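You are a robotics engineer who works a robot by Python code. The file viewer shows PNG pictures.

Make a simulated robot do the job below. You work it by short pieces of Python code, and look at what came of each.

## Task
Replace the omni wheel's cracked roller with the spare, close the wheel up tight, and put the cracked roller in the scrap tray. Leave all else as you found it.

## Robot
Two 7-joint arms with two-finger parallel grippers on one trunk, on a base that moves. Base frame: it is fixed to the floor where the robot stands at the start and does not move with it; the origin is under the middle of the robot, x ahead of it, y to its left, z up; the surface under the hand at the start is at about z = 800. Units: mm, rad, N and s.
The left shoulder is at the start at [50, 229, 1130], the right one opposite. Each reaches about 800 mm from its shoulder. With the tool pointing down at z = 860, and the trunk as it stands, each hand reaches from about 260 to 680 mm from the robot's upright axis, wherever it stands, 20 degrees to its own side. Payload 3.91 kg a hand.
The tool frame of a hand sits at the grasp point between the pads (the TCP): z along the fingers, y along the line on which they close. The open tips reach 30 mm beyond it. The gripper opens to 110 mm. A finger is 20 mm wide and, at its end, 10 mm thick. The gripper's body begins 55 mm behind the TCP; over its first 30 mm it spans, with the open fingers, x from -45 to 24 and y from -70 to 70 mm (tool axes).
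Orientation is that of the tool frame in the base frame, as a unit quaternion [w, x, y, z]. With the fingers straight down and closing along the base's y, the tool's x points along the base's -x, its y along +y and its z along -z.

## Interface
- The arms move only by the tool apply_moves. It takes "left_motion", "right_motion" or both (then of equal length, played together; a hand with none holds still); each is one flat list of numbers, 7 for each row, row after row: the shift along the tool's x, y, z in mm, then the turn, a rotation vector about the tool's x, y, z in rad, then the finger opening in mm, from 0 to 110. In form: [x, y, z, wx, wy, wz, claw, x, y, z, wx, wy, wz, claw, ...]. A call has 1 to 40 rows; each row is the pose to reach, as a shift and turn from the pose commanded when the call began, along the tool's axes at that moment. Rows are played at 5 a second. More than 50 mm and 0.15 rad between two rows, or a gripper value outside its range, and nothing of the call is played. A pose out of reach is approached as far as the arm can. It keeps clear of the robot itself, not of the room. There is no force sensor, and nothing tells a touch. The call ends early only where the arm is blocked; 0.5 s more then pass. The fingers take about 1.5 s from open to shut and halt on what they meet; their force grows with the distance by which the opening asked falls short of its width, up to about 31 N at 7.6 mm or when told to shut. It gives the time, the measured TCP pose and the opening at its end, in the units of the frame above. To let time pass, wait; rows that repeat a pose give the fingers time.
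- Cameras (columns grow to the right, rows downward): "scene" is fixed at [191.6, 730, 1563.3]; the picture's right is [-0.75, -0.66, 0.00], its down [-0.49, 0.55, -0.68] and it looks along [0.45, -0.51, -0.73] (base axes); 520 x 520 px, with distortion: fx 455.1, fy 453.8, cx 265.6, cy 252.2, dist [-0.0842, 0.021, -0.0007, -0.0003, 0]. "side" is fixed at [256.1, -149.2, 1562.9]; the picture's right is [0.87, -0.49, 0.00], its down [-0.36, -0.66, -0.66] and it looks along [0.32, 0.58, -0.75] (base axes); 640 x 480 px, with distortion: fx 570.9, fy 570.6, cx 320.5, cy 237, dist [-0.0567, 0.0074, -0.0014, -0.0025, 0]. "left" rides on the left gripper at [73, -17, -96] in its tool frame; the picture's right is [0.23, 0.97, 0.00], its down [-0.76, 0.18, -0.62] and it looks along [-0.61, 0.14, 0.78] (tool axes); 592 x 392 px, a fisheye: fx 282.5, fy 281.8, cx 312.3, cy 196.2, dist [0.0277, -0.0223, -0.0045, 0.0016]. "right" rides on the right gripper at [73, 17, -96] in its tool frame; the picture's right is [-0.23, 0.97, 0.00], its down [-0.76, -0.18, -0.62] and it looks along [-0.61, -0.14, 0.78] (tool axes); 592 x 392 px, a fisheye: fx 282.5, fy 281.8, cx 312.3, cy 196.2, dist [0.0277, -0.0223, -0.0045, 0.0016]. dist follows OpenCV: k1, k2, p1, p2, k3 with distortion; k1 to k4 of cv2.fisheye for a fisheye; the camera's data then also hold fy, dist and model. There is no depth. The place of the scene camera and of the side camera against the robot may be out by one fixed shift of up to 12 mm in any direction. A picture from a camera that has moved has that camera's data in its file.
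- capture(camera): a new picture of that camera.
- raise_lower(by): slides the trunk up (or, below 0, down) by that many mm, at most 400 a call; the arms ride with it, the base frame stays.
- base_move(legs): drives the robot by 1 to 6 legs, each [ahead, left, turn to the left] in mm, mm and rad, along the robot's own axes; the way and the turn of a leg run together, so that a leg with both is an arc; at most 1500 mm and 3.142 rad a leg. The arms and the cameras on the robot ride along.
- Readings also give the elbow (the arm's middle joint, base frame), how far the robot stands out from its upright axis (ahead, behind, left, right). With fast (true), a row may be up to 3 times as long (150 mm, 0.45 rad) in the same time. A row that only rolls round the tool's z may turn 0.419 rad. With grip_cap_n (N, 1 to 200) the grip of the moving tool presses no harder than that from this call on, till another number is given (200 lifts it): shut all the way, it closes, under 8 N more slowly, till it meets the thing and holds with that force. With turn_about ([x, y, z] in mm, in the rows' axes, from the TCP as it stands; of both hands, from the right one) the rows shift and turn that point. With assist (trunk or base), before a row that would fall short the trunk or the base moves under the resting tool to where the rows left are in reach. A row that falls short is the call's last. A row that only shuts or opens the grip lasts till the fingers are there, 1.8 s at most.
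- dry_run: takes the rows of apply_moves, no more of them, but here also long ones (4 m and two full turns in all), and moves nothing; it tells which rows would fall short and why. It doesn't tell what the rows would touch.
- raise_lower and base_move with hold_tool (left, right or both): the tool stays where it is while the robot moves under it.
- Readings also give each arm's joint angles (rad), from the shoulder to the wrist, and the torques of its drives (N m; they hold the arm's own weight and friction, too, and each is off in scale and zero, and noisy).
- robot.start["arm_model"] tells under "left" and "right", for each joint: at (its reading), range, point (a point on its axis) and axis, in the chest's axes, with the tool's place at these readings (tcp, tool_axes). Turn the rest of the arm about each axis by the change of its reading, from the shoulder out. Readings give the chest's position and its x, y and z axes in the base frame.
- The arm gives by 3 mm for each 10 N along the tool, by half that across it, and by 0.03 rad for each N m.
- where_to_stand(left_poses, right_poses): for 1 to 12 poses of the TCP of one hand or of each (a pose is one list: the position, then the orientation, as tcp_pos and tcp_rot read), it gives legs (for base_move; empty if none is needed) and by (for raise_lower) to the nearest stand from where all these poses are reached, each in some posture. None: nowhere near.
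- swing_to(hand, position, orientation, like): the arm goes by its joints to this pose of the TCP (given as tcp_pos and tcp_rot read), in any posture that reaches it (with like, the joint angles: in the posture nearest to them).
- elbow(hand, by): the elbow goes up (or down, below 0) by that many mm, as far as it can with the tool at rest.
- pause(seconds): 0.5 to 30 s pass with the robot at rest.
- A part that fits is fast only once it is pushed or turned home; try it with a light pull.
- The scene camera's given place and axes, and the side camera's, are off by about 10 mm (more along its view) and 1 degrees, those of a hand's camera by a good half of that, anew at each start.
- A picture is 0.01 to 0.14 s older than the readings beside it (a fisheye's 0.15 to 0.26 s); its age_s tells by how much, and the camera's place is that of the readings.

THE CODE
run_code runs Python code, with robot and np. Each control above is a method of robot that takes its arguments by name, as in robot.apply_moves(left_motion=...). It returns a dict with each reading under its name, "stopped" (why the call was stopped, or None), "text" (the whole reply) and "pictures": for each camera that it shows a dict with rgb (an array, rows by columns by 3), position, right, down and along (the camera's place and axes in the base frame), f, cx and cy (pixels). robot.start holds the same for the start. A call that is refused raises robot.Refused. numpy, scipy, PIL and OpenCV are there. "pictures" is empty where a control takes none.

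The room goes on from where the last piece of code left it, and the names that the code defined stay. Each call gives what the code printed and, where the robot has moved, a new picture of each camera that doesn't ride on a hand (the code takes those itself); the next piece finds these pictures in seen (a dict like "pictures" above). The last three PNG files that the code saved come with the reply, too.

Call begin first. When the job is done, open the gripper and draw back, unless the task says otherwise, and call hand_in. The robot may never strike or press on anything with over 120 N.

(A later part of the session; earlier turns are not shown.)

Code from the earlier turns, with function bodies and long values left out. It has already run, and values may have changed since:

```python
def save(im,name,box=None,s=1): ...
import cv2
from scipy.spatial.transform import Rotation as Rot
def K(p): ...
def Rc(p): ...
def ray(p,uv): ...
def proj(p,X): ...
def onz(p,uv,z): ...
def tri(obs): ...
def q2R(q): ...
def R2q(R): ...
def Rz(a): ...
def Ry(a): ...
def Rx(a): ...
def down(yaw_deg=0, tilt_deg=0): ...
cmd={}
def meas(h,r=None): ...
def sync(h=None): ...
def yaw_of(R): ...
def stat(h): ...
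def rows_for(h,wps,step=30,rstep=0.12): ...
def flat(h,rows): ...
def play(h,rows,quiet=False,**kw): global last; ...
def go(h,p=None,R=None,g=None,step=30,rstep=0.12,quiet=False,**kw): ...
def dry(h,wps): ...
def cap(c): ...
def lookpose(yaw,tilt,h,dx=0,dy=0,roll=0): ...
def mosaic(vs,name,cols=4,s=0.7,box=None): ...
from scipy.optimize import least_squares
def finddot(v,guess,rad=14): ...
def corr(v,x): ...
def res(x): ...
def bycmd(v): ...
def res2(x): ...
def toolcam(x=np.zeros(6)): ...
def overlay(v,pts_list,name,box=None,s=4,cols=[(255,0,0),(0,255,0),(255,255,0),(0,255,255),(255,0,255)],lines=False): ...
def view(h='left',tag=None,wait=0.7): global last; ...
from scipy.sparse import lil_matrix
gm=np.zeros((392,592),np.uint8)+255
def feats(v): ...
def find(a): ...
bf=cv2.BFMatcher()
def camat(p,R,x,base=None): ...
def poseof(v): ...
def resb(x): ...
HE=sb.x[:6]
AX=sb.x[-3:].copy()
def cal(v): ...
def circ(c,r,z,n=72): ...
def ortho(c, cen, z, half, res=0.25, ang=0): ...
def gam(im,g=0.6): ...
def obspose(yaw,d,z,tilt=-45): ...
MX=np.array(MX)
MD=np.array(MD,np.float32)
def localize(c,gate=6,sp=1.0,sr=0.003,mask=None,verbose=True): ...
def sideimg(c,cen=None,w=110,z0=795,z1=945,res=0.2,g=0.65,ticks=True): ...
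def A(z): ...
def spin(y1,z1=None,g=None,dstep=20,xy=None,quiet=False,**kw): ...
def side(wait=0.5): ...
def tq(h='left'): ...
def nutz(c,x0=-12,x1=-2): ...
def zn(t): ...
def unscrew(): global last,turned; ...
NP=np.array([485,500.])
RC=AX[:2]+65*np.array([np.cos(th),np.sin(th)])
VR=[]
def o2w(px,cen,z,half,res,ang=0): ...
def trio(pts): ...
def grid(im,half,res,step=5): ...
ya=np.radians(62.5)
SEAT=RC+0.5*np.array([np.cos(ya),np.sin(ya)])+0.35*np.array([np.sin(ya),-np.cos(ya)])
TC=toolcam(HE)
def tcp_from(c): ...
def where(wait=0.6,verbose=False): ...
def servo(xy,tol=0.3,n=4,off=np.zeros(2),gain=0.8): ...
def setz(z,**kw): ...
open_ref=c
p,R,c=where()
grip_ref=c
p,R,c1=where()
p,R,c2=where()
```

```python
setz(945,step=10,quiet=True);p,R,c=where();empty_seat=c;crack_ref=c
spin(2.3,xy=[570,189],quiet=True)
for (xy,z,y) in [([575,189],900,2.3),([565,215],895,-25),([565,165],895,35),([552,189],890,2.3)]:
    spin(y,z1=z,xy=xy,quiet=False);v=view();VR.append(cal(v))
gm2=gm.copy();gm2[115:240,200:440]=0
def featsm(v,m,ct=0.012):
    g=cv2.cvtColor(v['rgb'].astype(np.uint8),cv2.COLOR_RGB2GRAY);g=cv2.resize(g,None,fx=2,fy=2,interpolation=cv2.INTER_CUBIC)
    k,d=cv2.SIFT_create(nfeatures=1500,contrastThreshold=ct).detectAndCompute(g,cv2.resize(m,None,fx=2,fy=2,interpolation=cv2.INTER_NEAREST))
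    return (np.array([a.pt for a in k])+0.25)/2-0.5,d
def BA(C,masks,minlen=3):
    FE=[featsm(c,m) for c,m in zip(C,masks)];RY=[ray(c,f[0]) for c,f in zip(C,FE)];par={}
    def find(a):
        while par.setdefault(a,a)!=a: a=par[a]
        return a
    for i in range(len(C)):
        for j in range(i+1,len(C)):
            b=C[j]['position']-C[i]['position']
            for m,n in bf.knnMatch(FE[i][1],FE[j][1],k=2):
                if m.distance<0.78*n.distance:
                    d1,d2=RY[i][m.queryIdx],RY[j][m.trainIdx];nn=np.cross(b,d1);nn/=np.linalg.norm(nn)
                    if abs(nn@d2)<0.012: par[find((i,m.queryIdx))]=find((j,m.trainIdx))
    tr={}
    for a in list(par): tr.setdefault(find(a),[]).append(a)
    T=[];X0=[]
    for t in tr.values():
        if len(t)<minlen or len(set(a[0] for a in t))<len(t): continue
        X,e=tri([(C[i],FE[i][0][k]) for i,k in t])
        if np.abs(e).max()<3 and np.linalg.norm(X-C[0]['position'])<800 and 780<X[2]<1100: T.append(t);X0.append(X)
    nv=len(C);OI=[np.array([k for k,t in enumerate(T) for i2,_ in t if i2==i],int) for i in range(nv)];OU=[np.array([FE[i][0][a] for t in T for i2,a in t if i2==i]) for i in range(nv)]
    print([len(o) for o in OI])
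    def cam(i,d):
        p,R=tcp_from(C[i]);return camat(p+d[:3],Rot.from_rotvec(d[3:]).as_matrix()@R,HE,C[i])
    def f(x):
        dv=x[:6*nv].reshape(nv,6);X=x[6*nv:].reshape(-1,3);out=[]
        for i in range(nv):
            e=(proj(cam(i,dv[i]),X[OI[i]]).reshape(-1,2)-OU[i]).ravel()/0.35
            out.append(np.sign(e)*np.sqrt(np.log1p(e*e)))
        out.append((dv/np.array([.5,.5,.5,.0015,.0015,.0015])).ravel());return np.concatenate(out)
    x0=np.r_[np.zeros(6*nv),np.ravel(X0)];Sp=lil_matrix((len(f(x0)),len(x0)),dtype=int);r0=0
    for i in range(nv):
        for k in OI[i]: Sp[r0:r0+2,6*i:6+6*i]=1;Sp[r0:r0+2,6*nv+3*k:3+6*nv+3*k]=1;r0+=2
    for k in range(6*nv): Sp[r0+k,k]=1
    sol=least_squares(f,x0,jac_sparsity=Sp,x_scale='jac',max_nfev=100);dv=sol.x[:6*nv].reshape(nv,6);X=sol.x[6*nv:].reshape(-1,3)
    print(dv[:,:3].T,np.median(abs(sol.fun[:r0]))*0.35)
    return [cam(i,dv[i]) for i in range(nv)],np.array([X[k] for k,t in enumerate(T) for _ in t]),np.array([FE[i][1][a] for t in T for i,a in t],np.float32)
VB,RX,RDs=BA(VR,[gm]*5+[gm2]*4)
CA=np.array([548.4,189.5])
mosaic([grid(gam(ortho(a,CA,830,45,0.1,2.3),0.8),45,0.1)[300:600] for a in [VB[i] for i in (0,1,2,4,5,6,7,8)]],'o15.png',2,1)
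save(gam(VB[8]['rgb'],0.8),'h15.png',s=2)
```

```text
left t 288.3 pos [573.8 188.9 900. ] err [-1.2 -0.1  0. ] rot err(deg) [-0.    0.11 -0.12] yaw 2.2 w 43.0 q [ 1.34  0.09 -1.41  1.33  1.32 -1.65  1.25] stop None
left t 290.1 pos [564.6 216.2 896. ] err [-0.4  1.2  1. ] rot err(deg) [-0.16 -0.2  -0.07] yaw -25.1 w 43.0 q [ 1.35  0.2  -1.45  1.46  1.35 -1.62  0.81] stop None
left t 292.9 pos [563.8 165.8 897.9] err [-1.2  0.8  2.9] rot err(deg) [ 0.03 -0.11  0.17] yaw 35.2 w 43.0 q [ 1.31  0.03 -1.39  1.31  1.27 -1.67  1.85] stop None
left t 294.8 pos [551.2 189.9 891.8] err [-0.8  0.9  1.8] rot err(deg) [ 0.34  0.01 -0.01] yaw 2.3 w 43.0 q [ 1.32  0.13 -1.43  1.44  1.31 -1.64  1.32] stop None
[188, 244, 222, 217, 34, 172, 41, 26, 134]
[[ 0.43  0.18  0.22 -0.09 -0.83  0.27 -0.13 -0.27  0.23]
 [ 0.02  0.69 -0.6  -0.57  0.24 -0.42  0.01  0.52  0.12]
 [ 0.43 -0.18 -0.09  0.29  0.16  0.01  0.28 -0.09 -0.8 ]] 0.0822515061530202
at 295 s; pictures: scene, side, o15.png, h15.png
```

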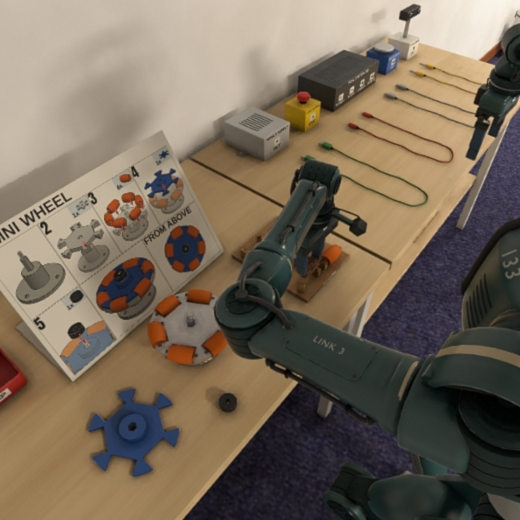

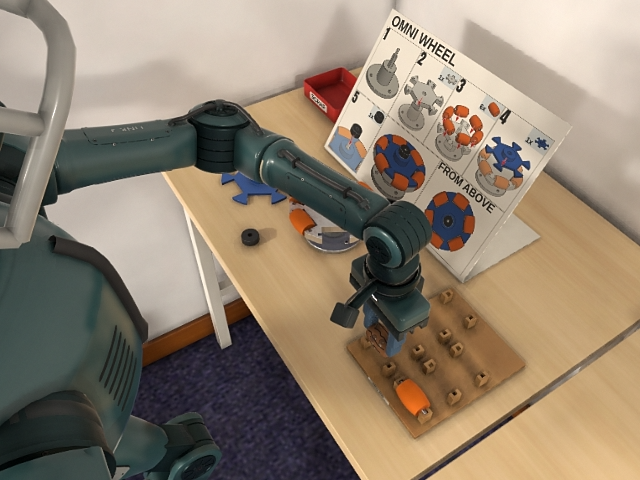

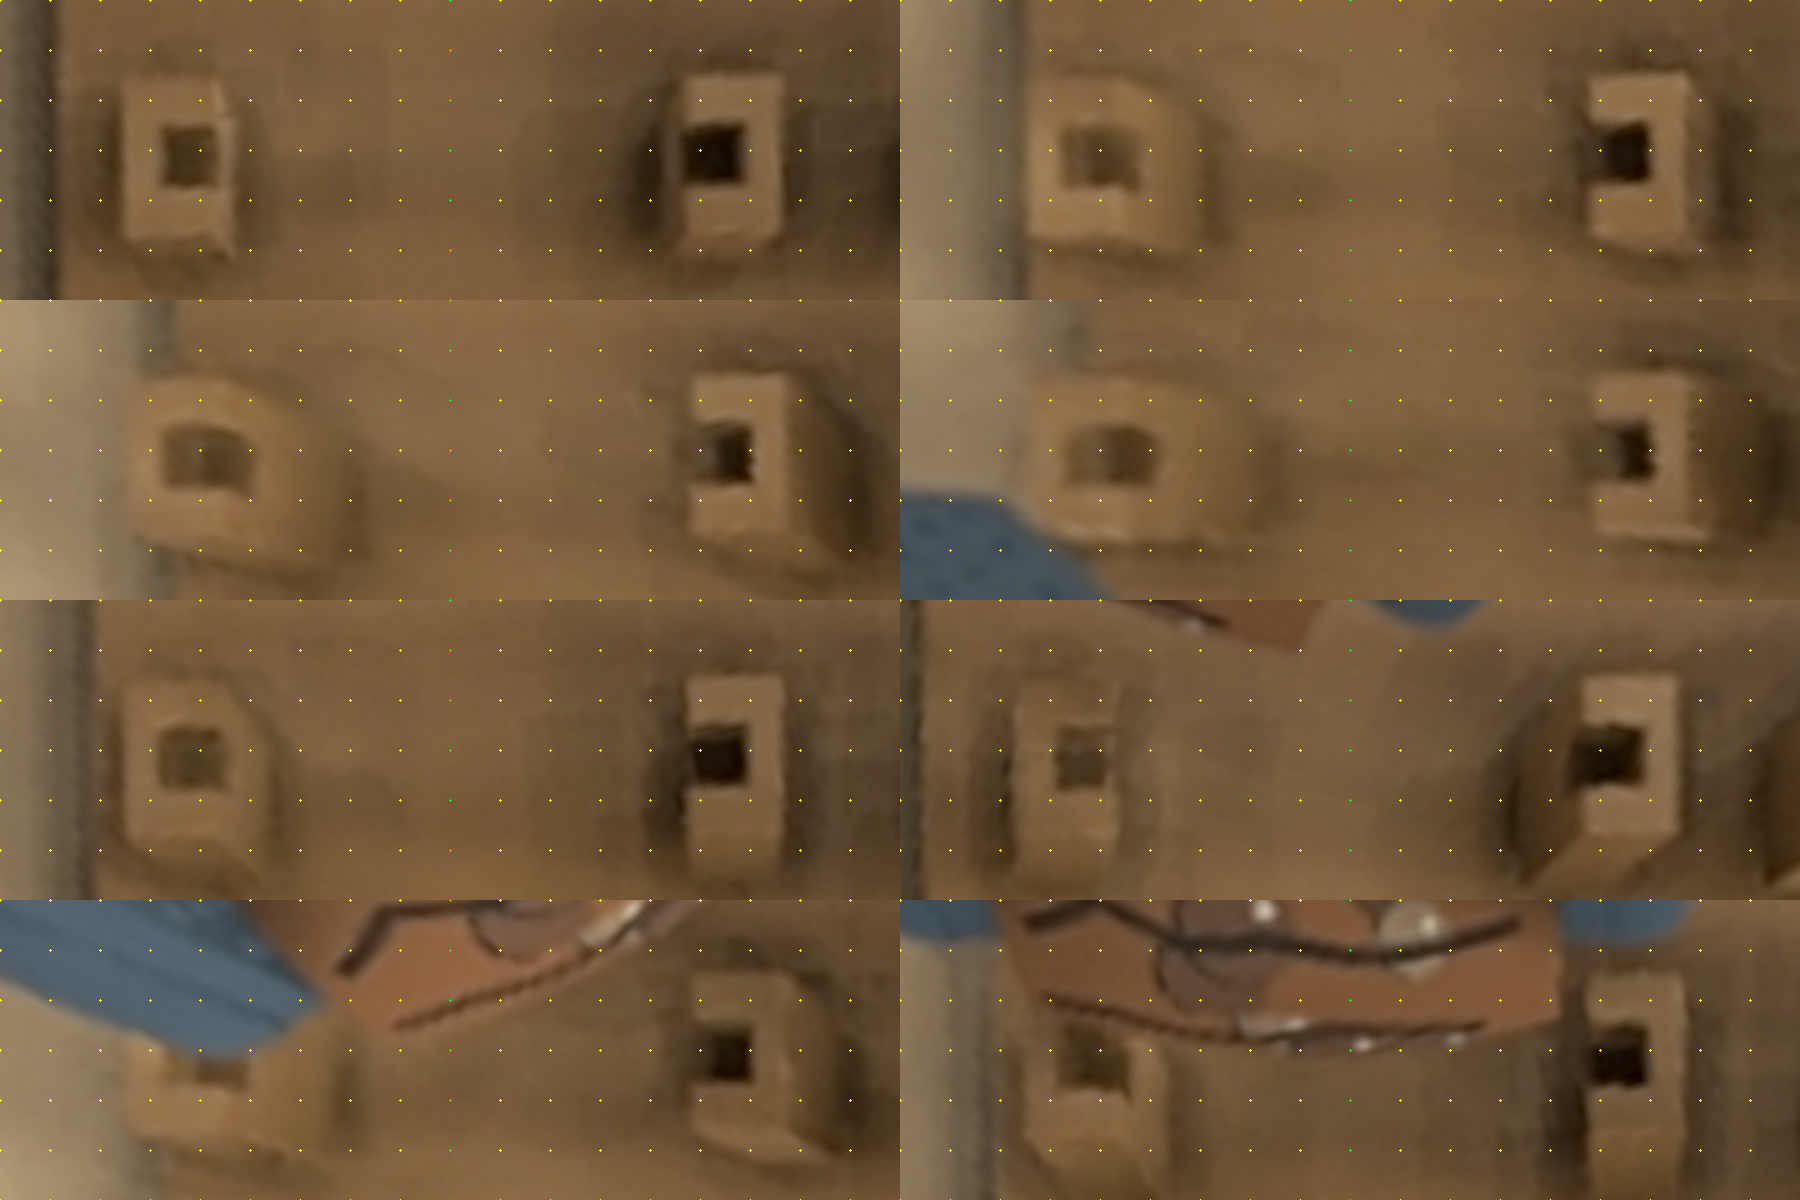

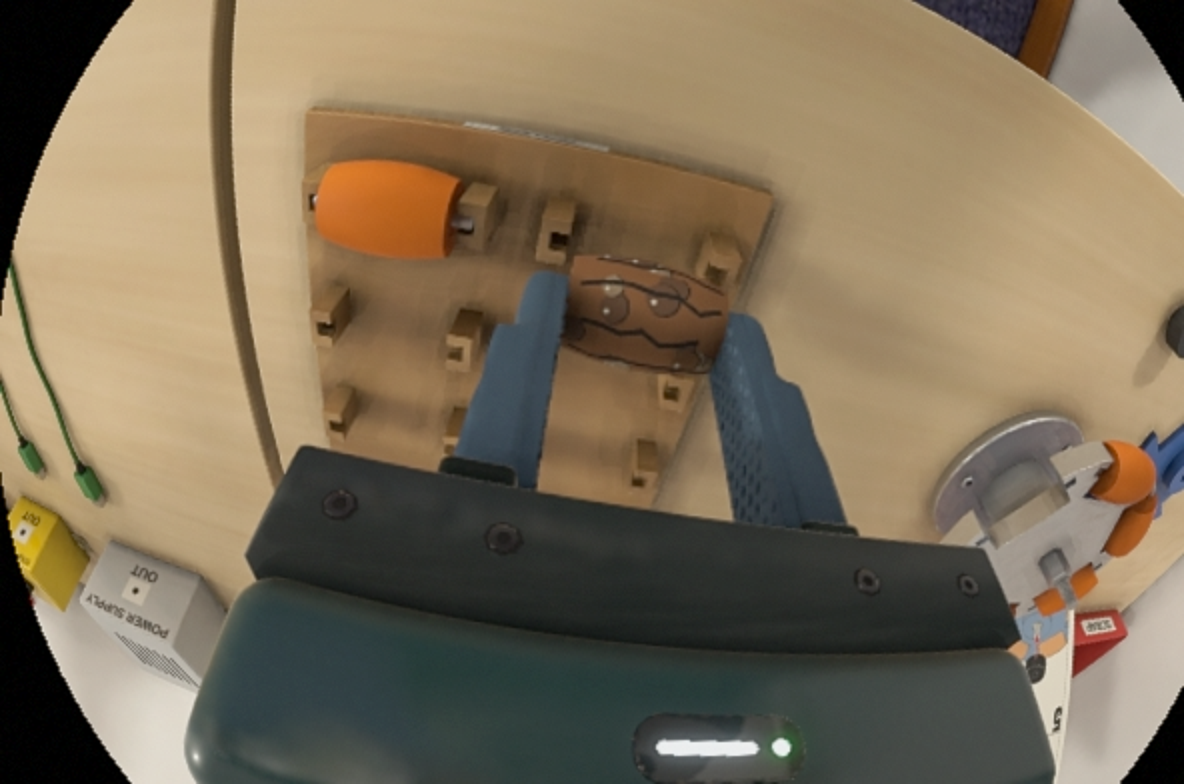

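```python
MAPW=(MX,MD)
keep=np.linalg.norm(RX[:,:2]-AX[:2],axis=1)>100;keep&=np.linalg.norm(RX[:,:2]-NP,axis=1)>50;keep&=~((abs(RX[:,0]-551)<20)&(abs(RX[:,1]-105)<30))
MAPR=(RX[keep],RDs[keep]);MX,MD=MAPR
sift=cv2.SIFT_create(nfeatures=2500,contrastThreshold=0.012)
CA=np.array([548.1,189.4])
spin(2.7,xy=CA-[0,0.5],z1=878,quiet=True)
where(verbose=True);c=servo(CA)
setz(866,step=3,quiet=True);c1=servo(CA,tol=0.35);print(tq())
mosaic([gam(a['rgb'],0.8) for a in (c,c1)],'h16.png',2,4,(210,70,430,230))
```

```text
localize n 109 inl 77 med 0.45 [-0.31  0.07 -0.1 ] [ 0.05 -0.04  0.03]
 true [548.07 189.79 878.75] yaw 2.89 err [-0.03 -0.47] cmd [548.1 188.9 878. ]
 true [547.4  188.95 878.77] yaw 2.89 err [0.67 0.37] cmd [548.07 188.53 878.  ]
 true [548.26 189.64 878.54] yaw 2.90 err [-0.21 -0.32] cmd [548.61 188.82 878.  ]
 true [547.45 189.58 879.57] yaw 2.85 err [ 0.63 -0.24] cmd [548.44 188.57 878.  ]
 true [548.86 188.94 878.89] yaw 2.90 err [-0.84  0.38] cmd [548.94 188.37 878.  ]
 true [548.4  189.87 867.19] yaw 2.87 err [-0.31 -0.54] cmd [548.94 188.37 866.  ]
 true [547.62 188.8  866.76] yaw 2.87 err [0.44 0.52] cmd [548.69 187.94 866.  ]
 true [547.65 188.93 868.21] yaw 2.88 err [0.46 0.42] cmd [549.04 188.36 866.  ]
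 true [548.57 189.38 867.69] yaw 2.91 err [-0.51 -0.05] cmd [549.41 188.69 866.  ]
 true [548.57 189.25 867.66] yaw 2.90 err [-0.5   0.07] cmd [549.   188.65 866.  ]
[10.55 -1.32  4.22  1.29  0.03  0.07 -0.07]
at 307 s; pictures: scene, side, h16.png
```

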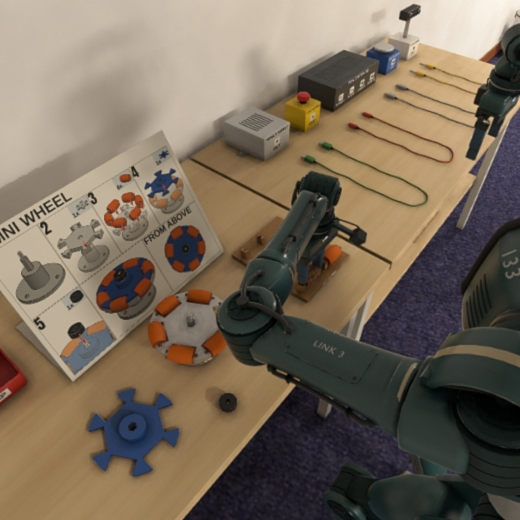

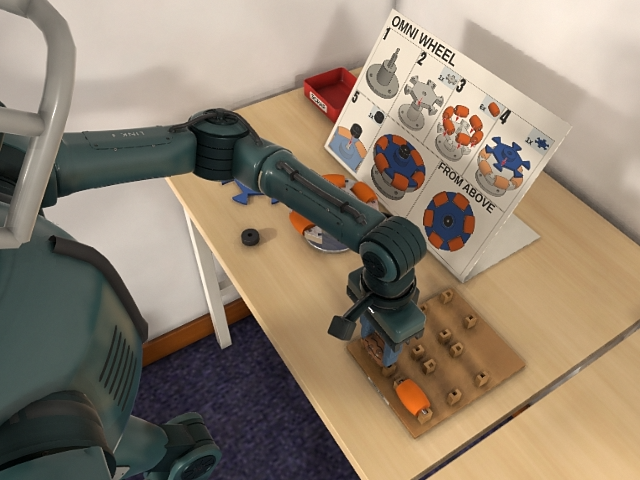

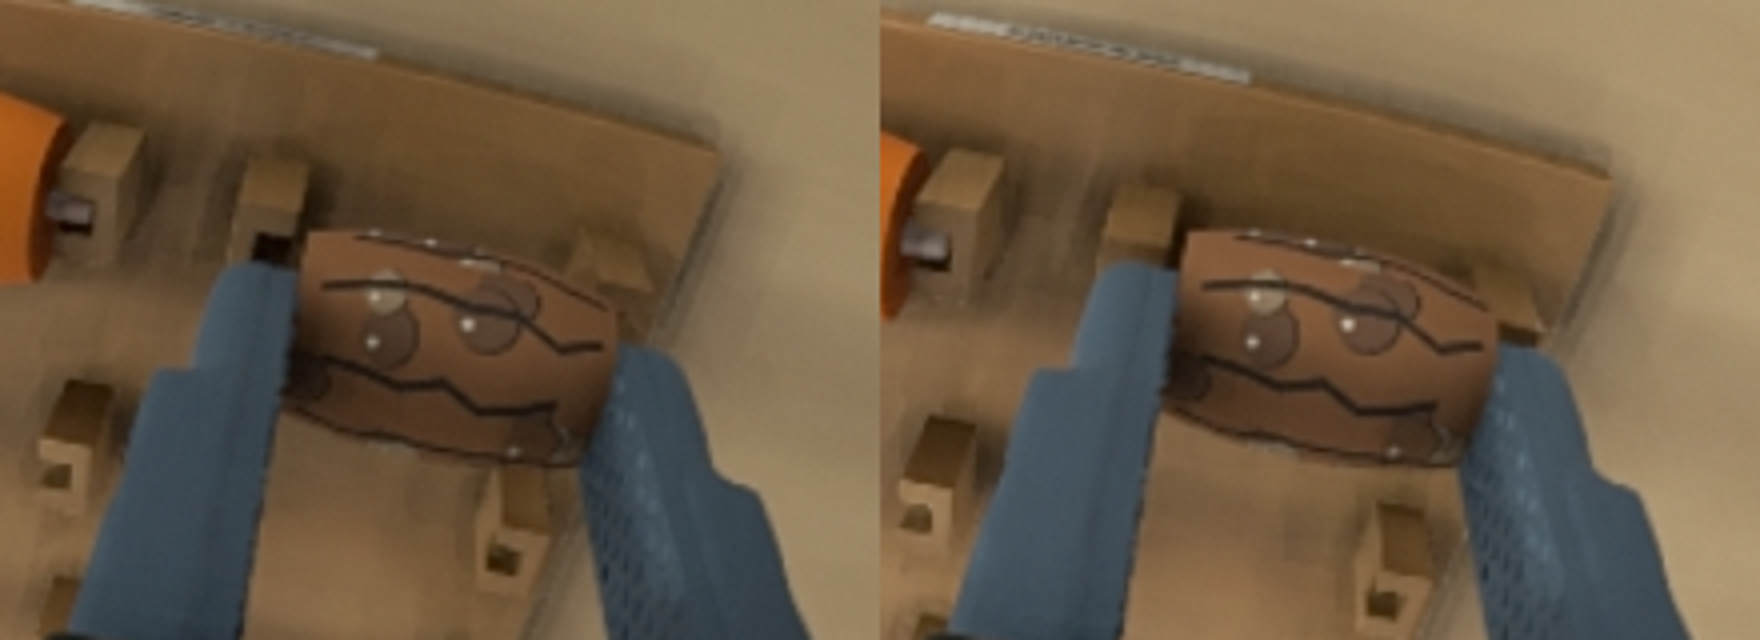

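```python
go('left',[548.7,188.65,866],quiet=True)
ims=[]
for z in (864,862.5,861,859.5,858.2,857,856):
    setz(z,quiet=True);p,R,c=where(0.5);print(z,p,meas('left')[0],tq());ims.append(gam(c['rgb'],0.8))
    if p[2]-z>2.6: break
mosaic([ims[0],ims[-1]],'h17.png',2,4,(210,70,430,230))
```

```text
864 [547.56 189.04 865.6 ] [547.5 189.5 866.3] [10.62 -1.32  4.22  1.34  0.02  0.03 -0.06]
862.5 [547.59 189.06 864.19] [546.6 188.6 864.9] [10.53 -1.47  4.3   1.36  0.03  0.02 -0.07]
861 [547.98 190.01 863.44] [548.2 190.6 863.3] [10.59 -0.38  4.09  1.03 -0.2  -0.04 -0.05]
859.5 [548.11 189.35 861.79] [547.8 189.6 861. ] [10.57 -1.43  4.18  1.31 -0.06  0.05 -0.05]
858.2 [547.8  189.66 860.67] [546.7 189.8 860.8] [ 9.83 -0.69  3.67  1.35  0.03  0.11 -0.06]
857 [547.86 189.78 860.71] [546.6 189.8 860.7] [ 9.18 -0.91  3.12  1.07 -0.01  0.2  -0.06]
at 314 s; pictures: scene, side, h17.png
```

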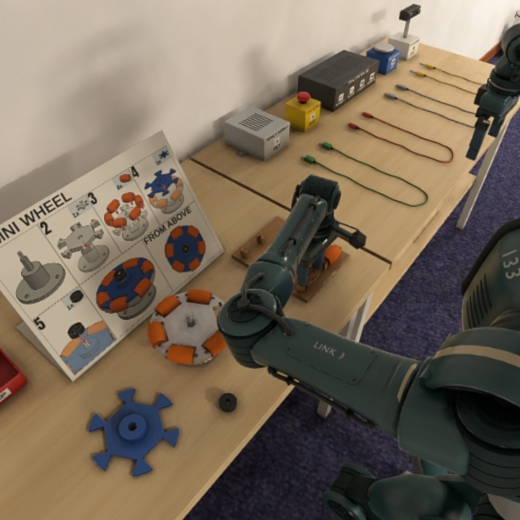

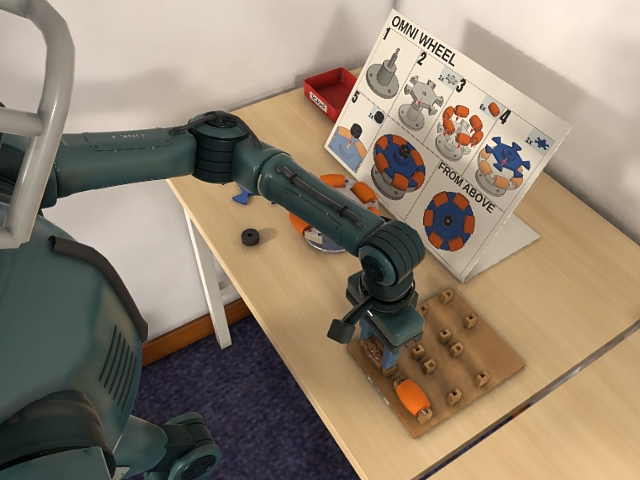

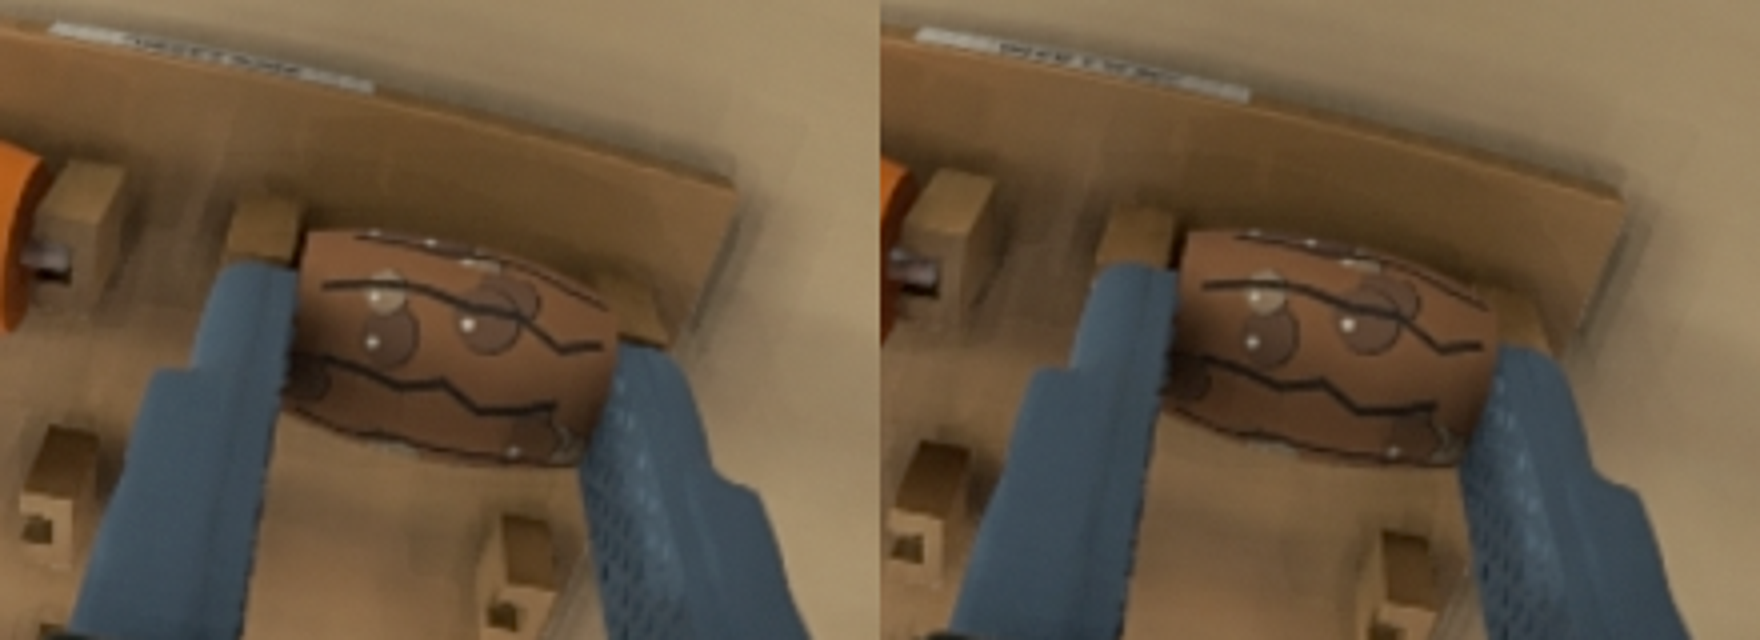

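```python
for dx in (0,2.5,0,-2.5,0):
    go('left',[548.7+dx,188.65,858.3],quiet=True);p,R,c=where(0.5);print(dx,p,meas('left')[0],tq())
```

```text
0 [547.92 189.7  860.64] [546.7 189.8 860.7] [ 9.65 -1.35  3.53  1.15 -0.03  0.02 -0.06]
2.5 [548.42 189.66 860.56] [547.  189.8 860.7] [10.48  0.04  3.74  0.31 -0.81  0.32  0.  ]
0 [547.82 189.48 860.58] [546.7 189.7 860.7] [ 9.73 -0.71  3.47  1.07 -0.11  0.13 -0.05]
-2.5 [546.73 189.91 860.5 ] [546.6 189.8 860.4] [ 9.13 -1.28  3.1   1.62  0.53 -0.32 -0.09]
0 [547.25 189.72 860.67] [547.1 189.8 860.4] [ 9.93 -0.95  3.52  0.72 -0.37  0.28 -0.03]
at 319 s; pictures: scene, side
```

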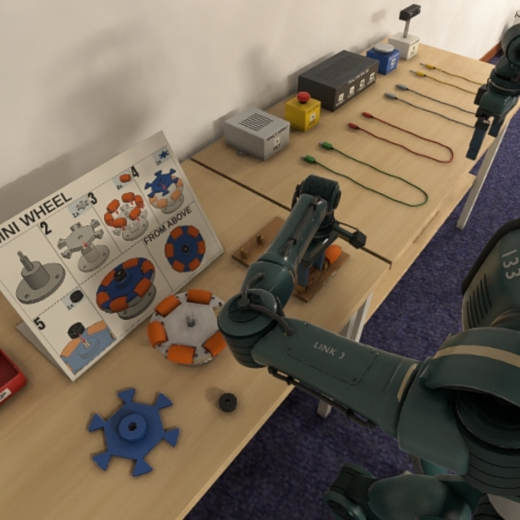

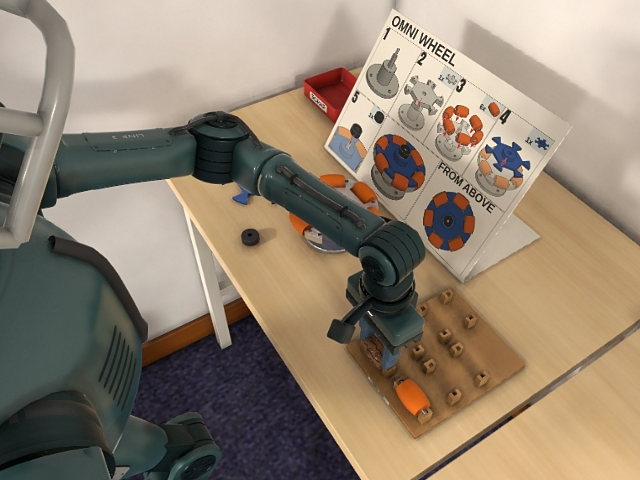

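```python
go('left',[548.5,188.8,859],quiet=True);go('left',g=54);p,R,c0=where();print(p);crack_park=(cmd['left'][0].copy(),c0)
setz(895,step=8,quiet=True);p,R,c1=where()
CS=np.array([552.0,105.5])
go('left',[CS[0]+20,CS[1],895],quiet=True);p,R,c2=where(verbose=True)
go('left',[CS[0]+0.5,CS[1]-0.6,885],quiet=True);p,R,c3=where(verbose=True)
mosaic([gam(a['rgb'],0.8) for a in (c0,c1,c2,c3)],'h18.png',2,3,(130,30,430,230))
mosaic([grid(gam(ortho(a,cc,827,45,0.1,2.7),0.8),45,0.1)[250:650] for a,cc in [(c1,CA),(c2,CS),(c3,CS),(VB[1],CS),(VB[2],CS),(VB[0],CS)]],'o18.png',2,1)
```

```text
left t 319.5 pos [548.9 191.  861. ] err [0.4 2.2 2. ] rot err(deg) [0.11 0.   0.05] yaw 2.7 w 54.1 q [ 1.27  0.13 -1.46  1.43  1.26 -1.6   1.33] stop None
[549.   190.12 860.73]
localize n 134 inl 103 med 0.32 [-0.19 -0.41 -0.18] [-0.03  0.03 -0.01]
localize n 127 inl 95 med 0.30 [0.39 0.2  0.48] [ 0.01  0.   -0.01]
at 325 s; pictures: scene, side, h18.png, o18.png
```

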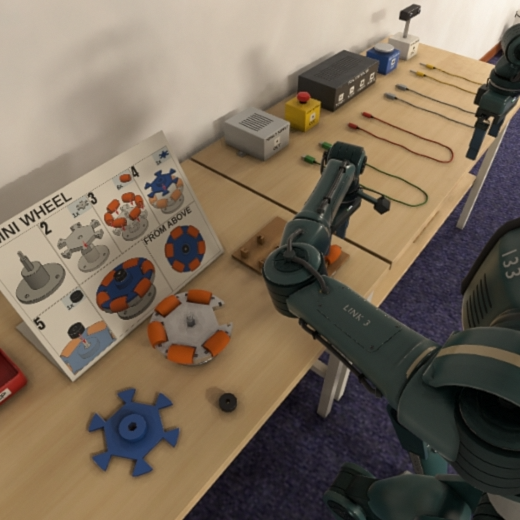

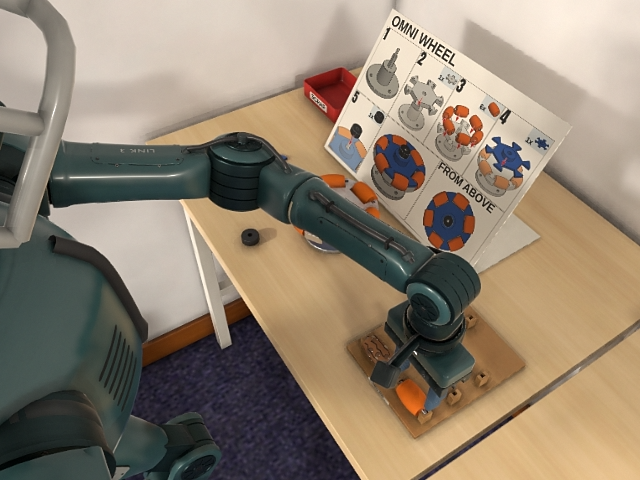

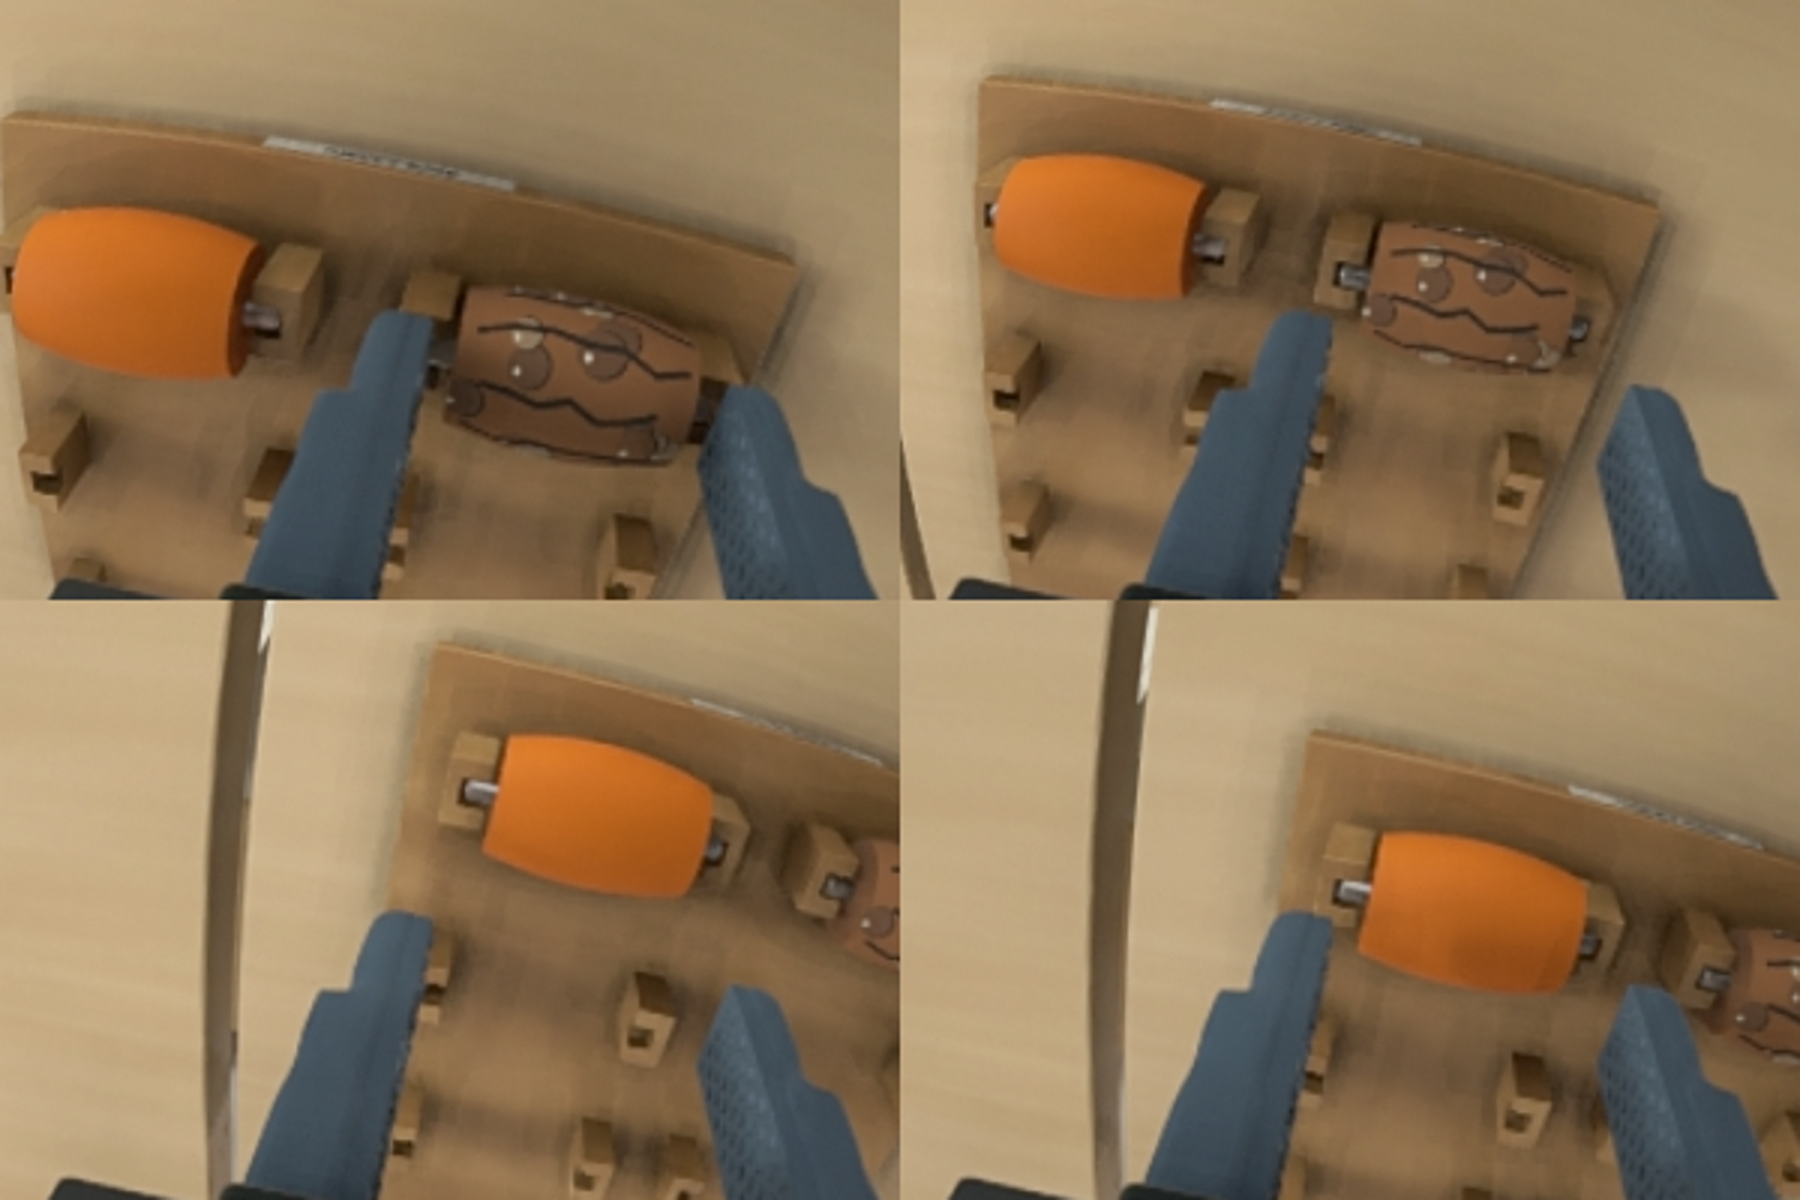

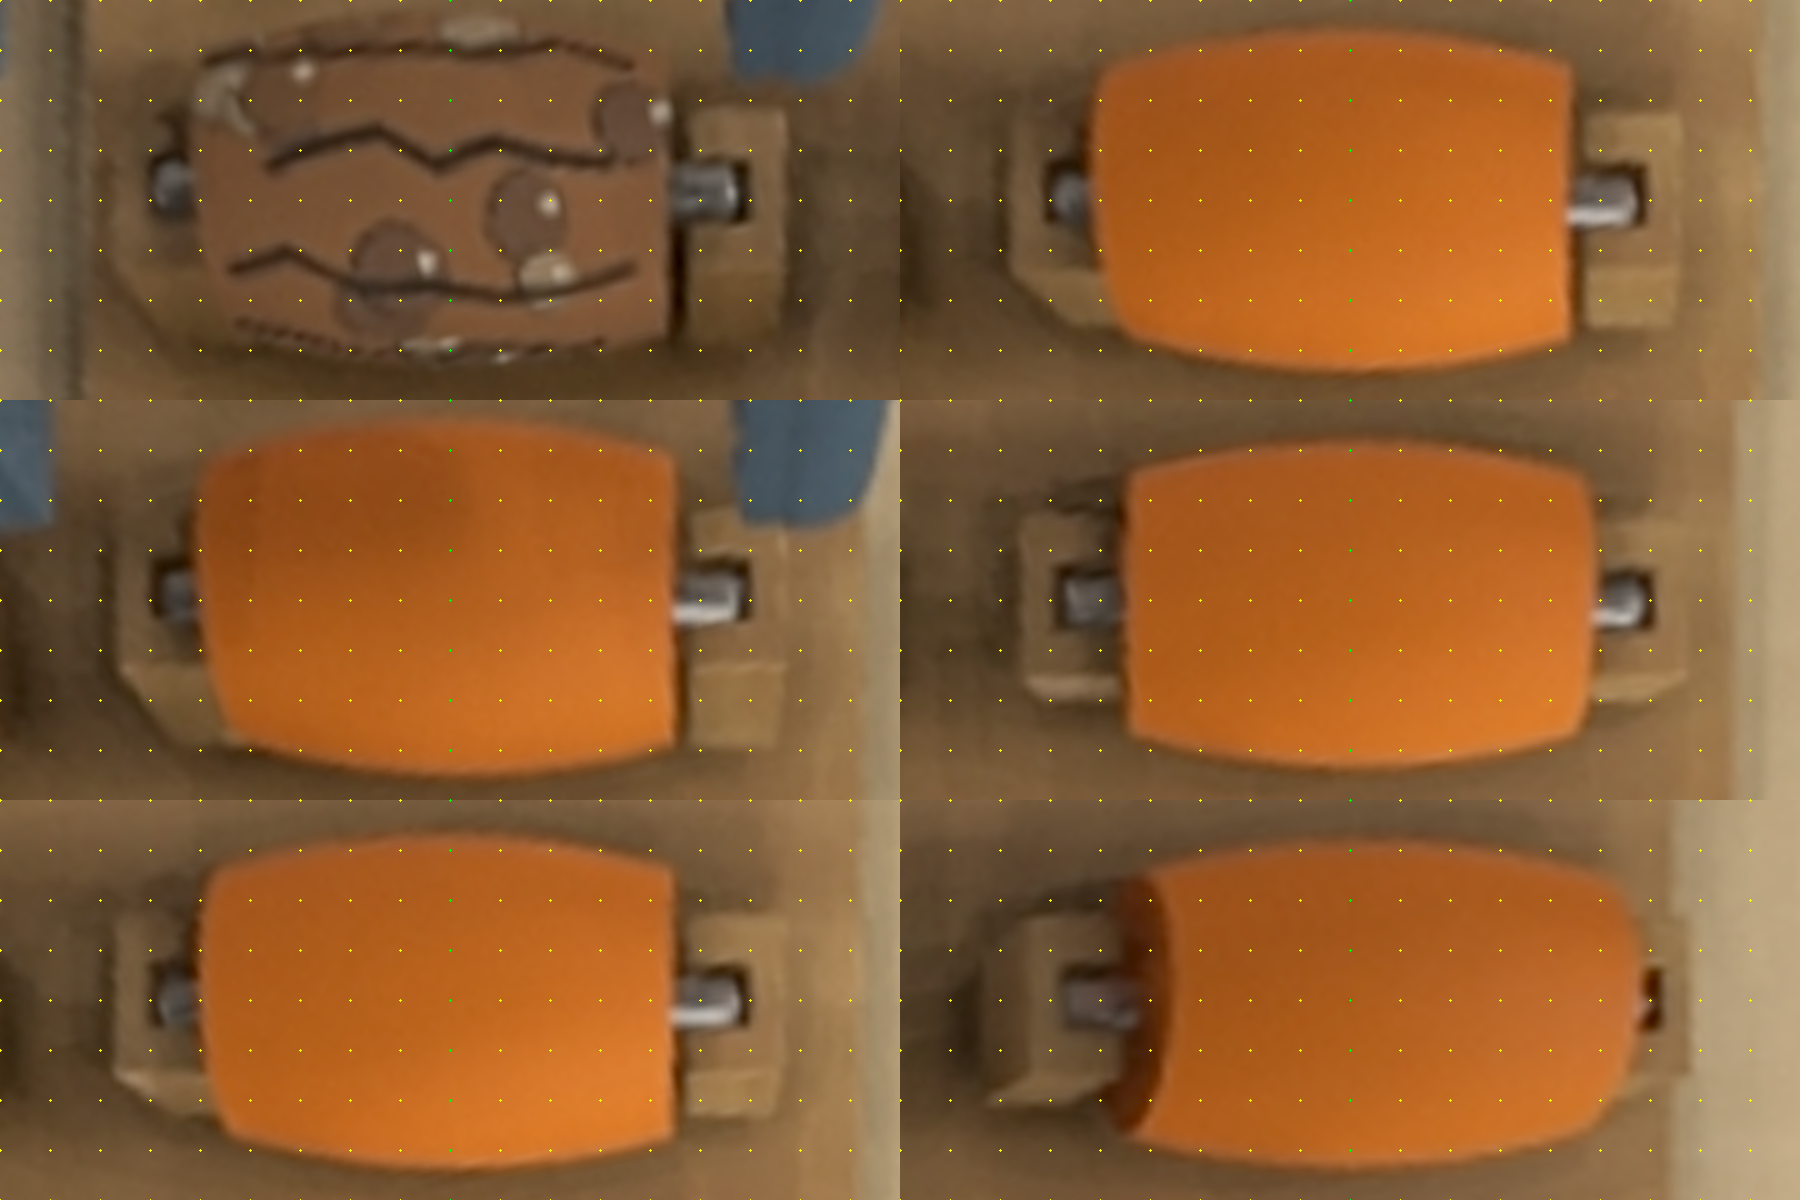

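```python
CS=np.array([551.65,105.1])
go('left',[CS[0]+0.5,CS[1]-0.6,870],step=6,quiet=True);setz(859.6,step=3,quiet=True)
c=servo(CS,tol=0.5,gain=0.6,n=3);print(tq())
go('left',g=0,grip_cap_n=20);last=robot.pause(seconds=1.0);stat('left');print(tq())
p,R,c0=where();print(p)
setz(868,step=1.5,quiet=True);p,R,c1=where();print(p,tq())
setz(890,step=4,quiet=True);p,R,c2=where();print(p,tq());spare_ref=c2
mosaic([gam(a['rgb'],0.8) for a in (c,c0,c2,crack_ref)],'h19.png',2,4,(210,70,430,230))
```

```text
true [551.71 106.02 860.75] yaw 2.82 err [-0.06 -0.97] cmd [552.15 104.5  859.6 ]
 true [551.8  106.06 860.85] yaw 2.82 err [-0.15 -1.01] cmd [552.11 103.92 859.6 ]
 true [551.7  104.48 861.42] yaw 2.80 err [-0.    0.57] cmd [552.02 103.31 859.6 ]
 true [551.82 104.31 860.99] yaw 2.85 err [-0.15  0.73] cmd [552.02 103.65 859.6 ]
[10.39 -2.01  3.6   1.4   0.02  0.06 -0.07]
left t 331.4 pos [551.4 105.3 860.1] err [-0.62  1.65  0.5 ] rot err(deg) [0.11 0.   0.05] yaw 2.7 w 43.2 q [ 1.29 -0.16 -1.48  1.11  1.26 -1.57  1.3 ] stop None
left t 332.4 pos [551.4 105.3 860.1] err [-0.62  1.65  0.5 ] rot err(deg) [0.11 0.   0.05] yaw 2.7 w 43.2 q [ 1.29 -0.16 -1.48  1.11  1.26 -1.57  1.3 ] stop None
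[10.37 -2.11  3.63  1.29  0.04  0.08 -0.06]
[551.53 105.48 860.46]
[551.83 104.81 869.36] [10.49 -1.89  3.63  1.33  0.03  0.04 -0.07]
[552.43 104.25 891.1 ] [10.53 -2.23  3.73  1.28  0.03  0.05 -0.07]
at 337 s; pictures: scene, side, h19.png
```

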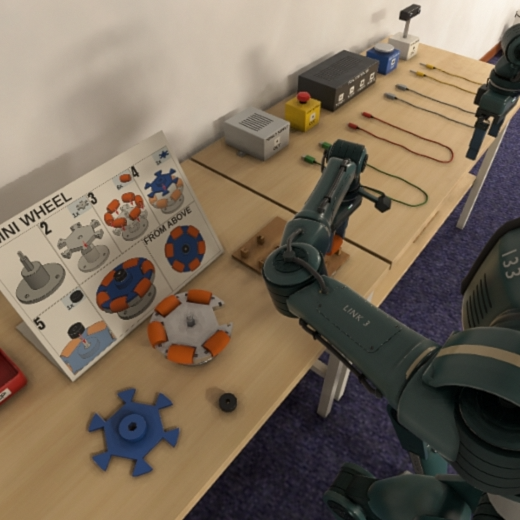

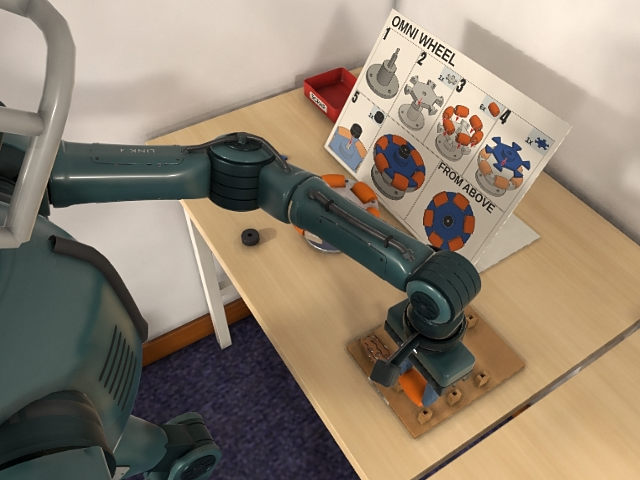

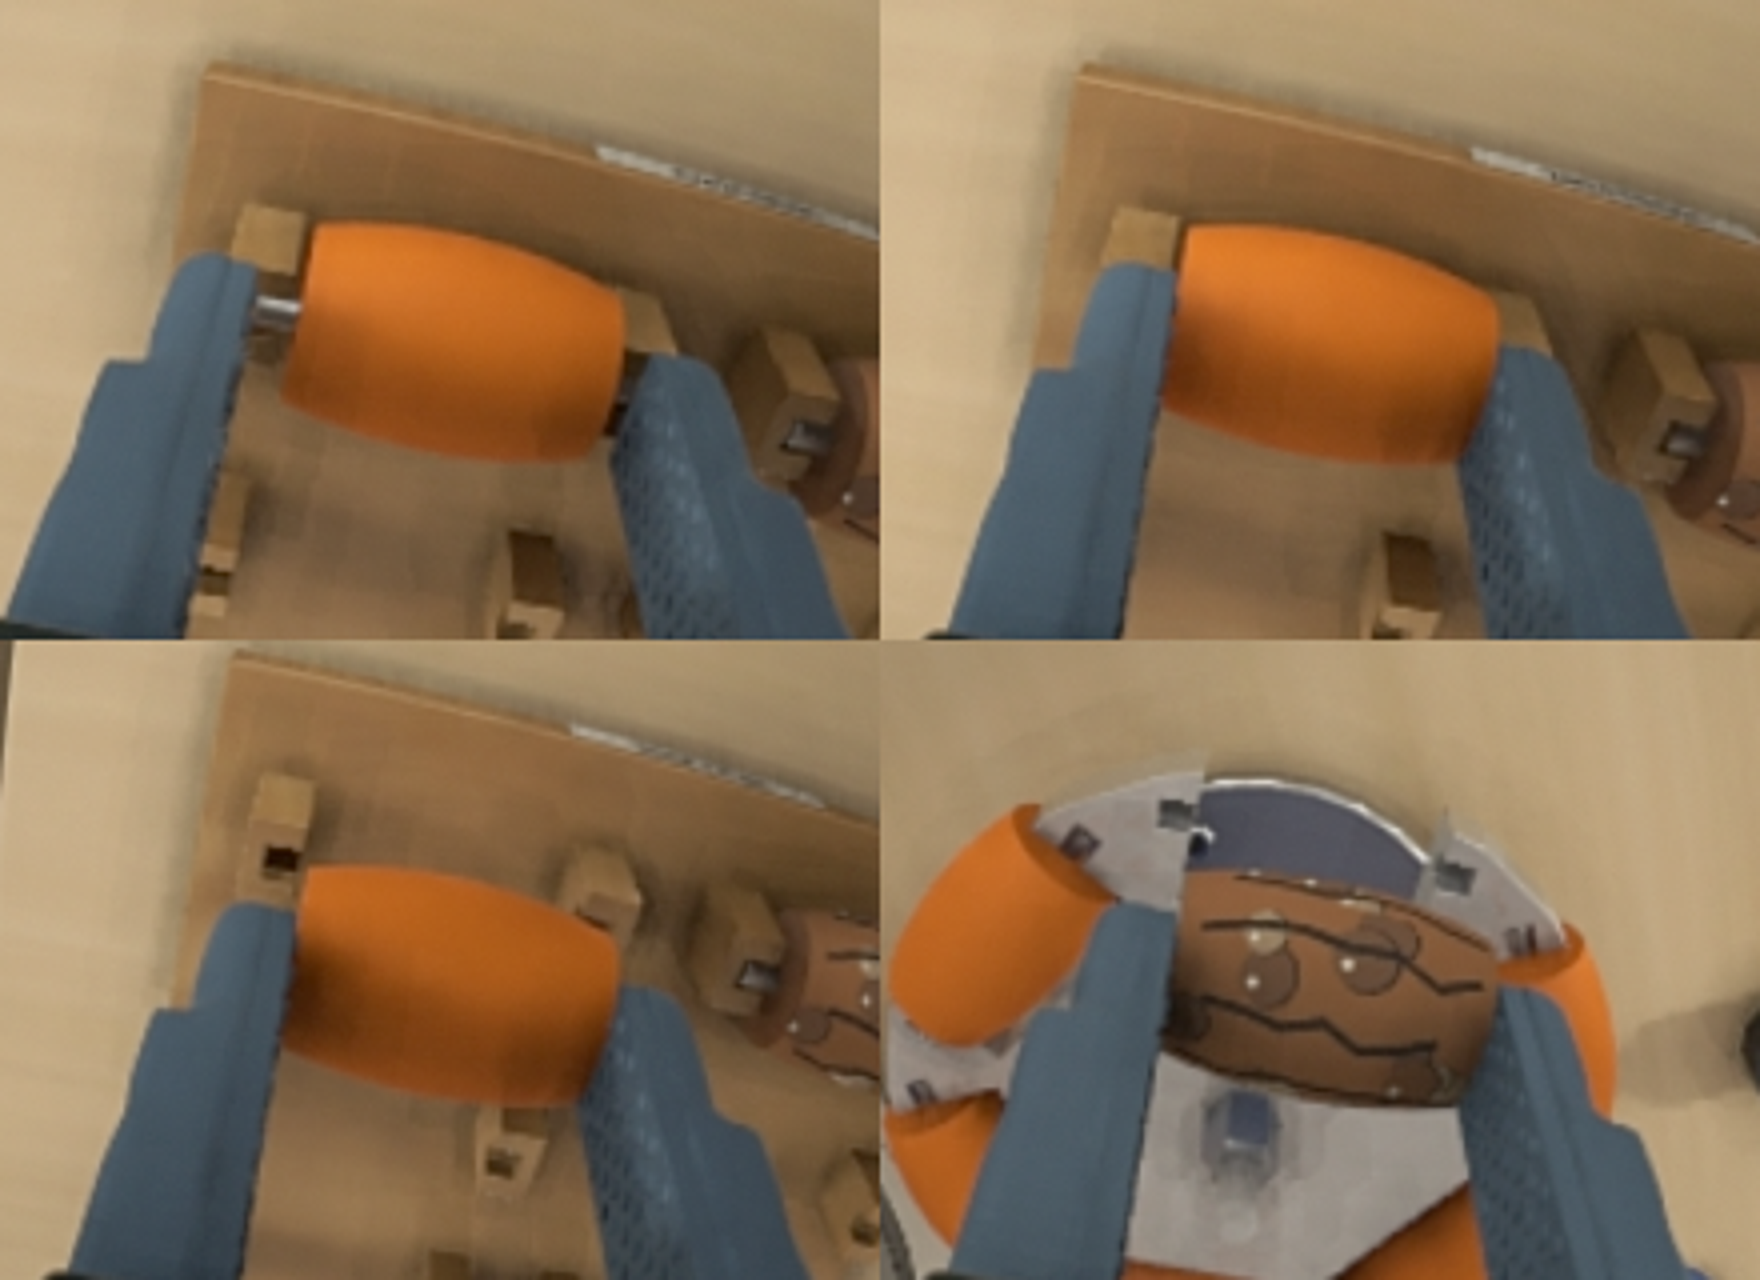

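```python
setz(945,step=15,quiet=True)
MX,MD=MAPW;TG=np.array([594.8,393.95])
spin(62.6,xy=TG+[0.3,-0.7],quiet=True)
setz(920,step=10,quiet=True);c0=servo(TG,tol=0.45,gain=0.6,n=3)
setz(911,step=3,quiet=True);c1=servo(TG,tol=0.45,gain=0.6,n=3);print(tq())
mosaic([gam(a['rgb'],0.8) for a in (c0,c1)],'h20.png',2,4,(210,70,430,230))
```

```text
true [594.58 394.08 921.74] yaw 62.51 err [ 0.2  -0.01] cmd [595.1  393.25 920.  ]
 true [594.84 394.2  912.04] yaw 62.48 err [-0.04 -0.14] cmd [595.1  393.25 911.  ]
[10.64  0.94  4.37  1.19  0.03  0.07 -0.07]
at 344 s; pictures: scene, side, h20.png
```

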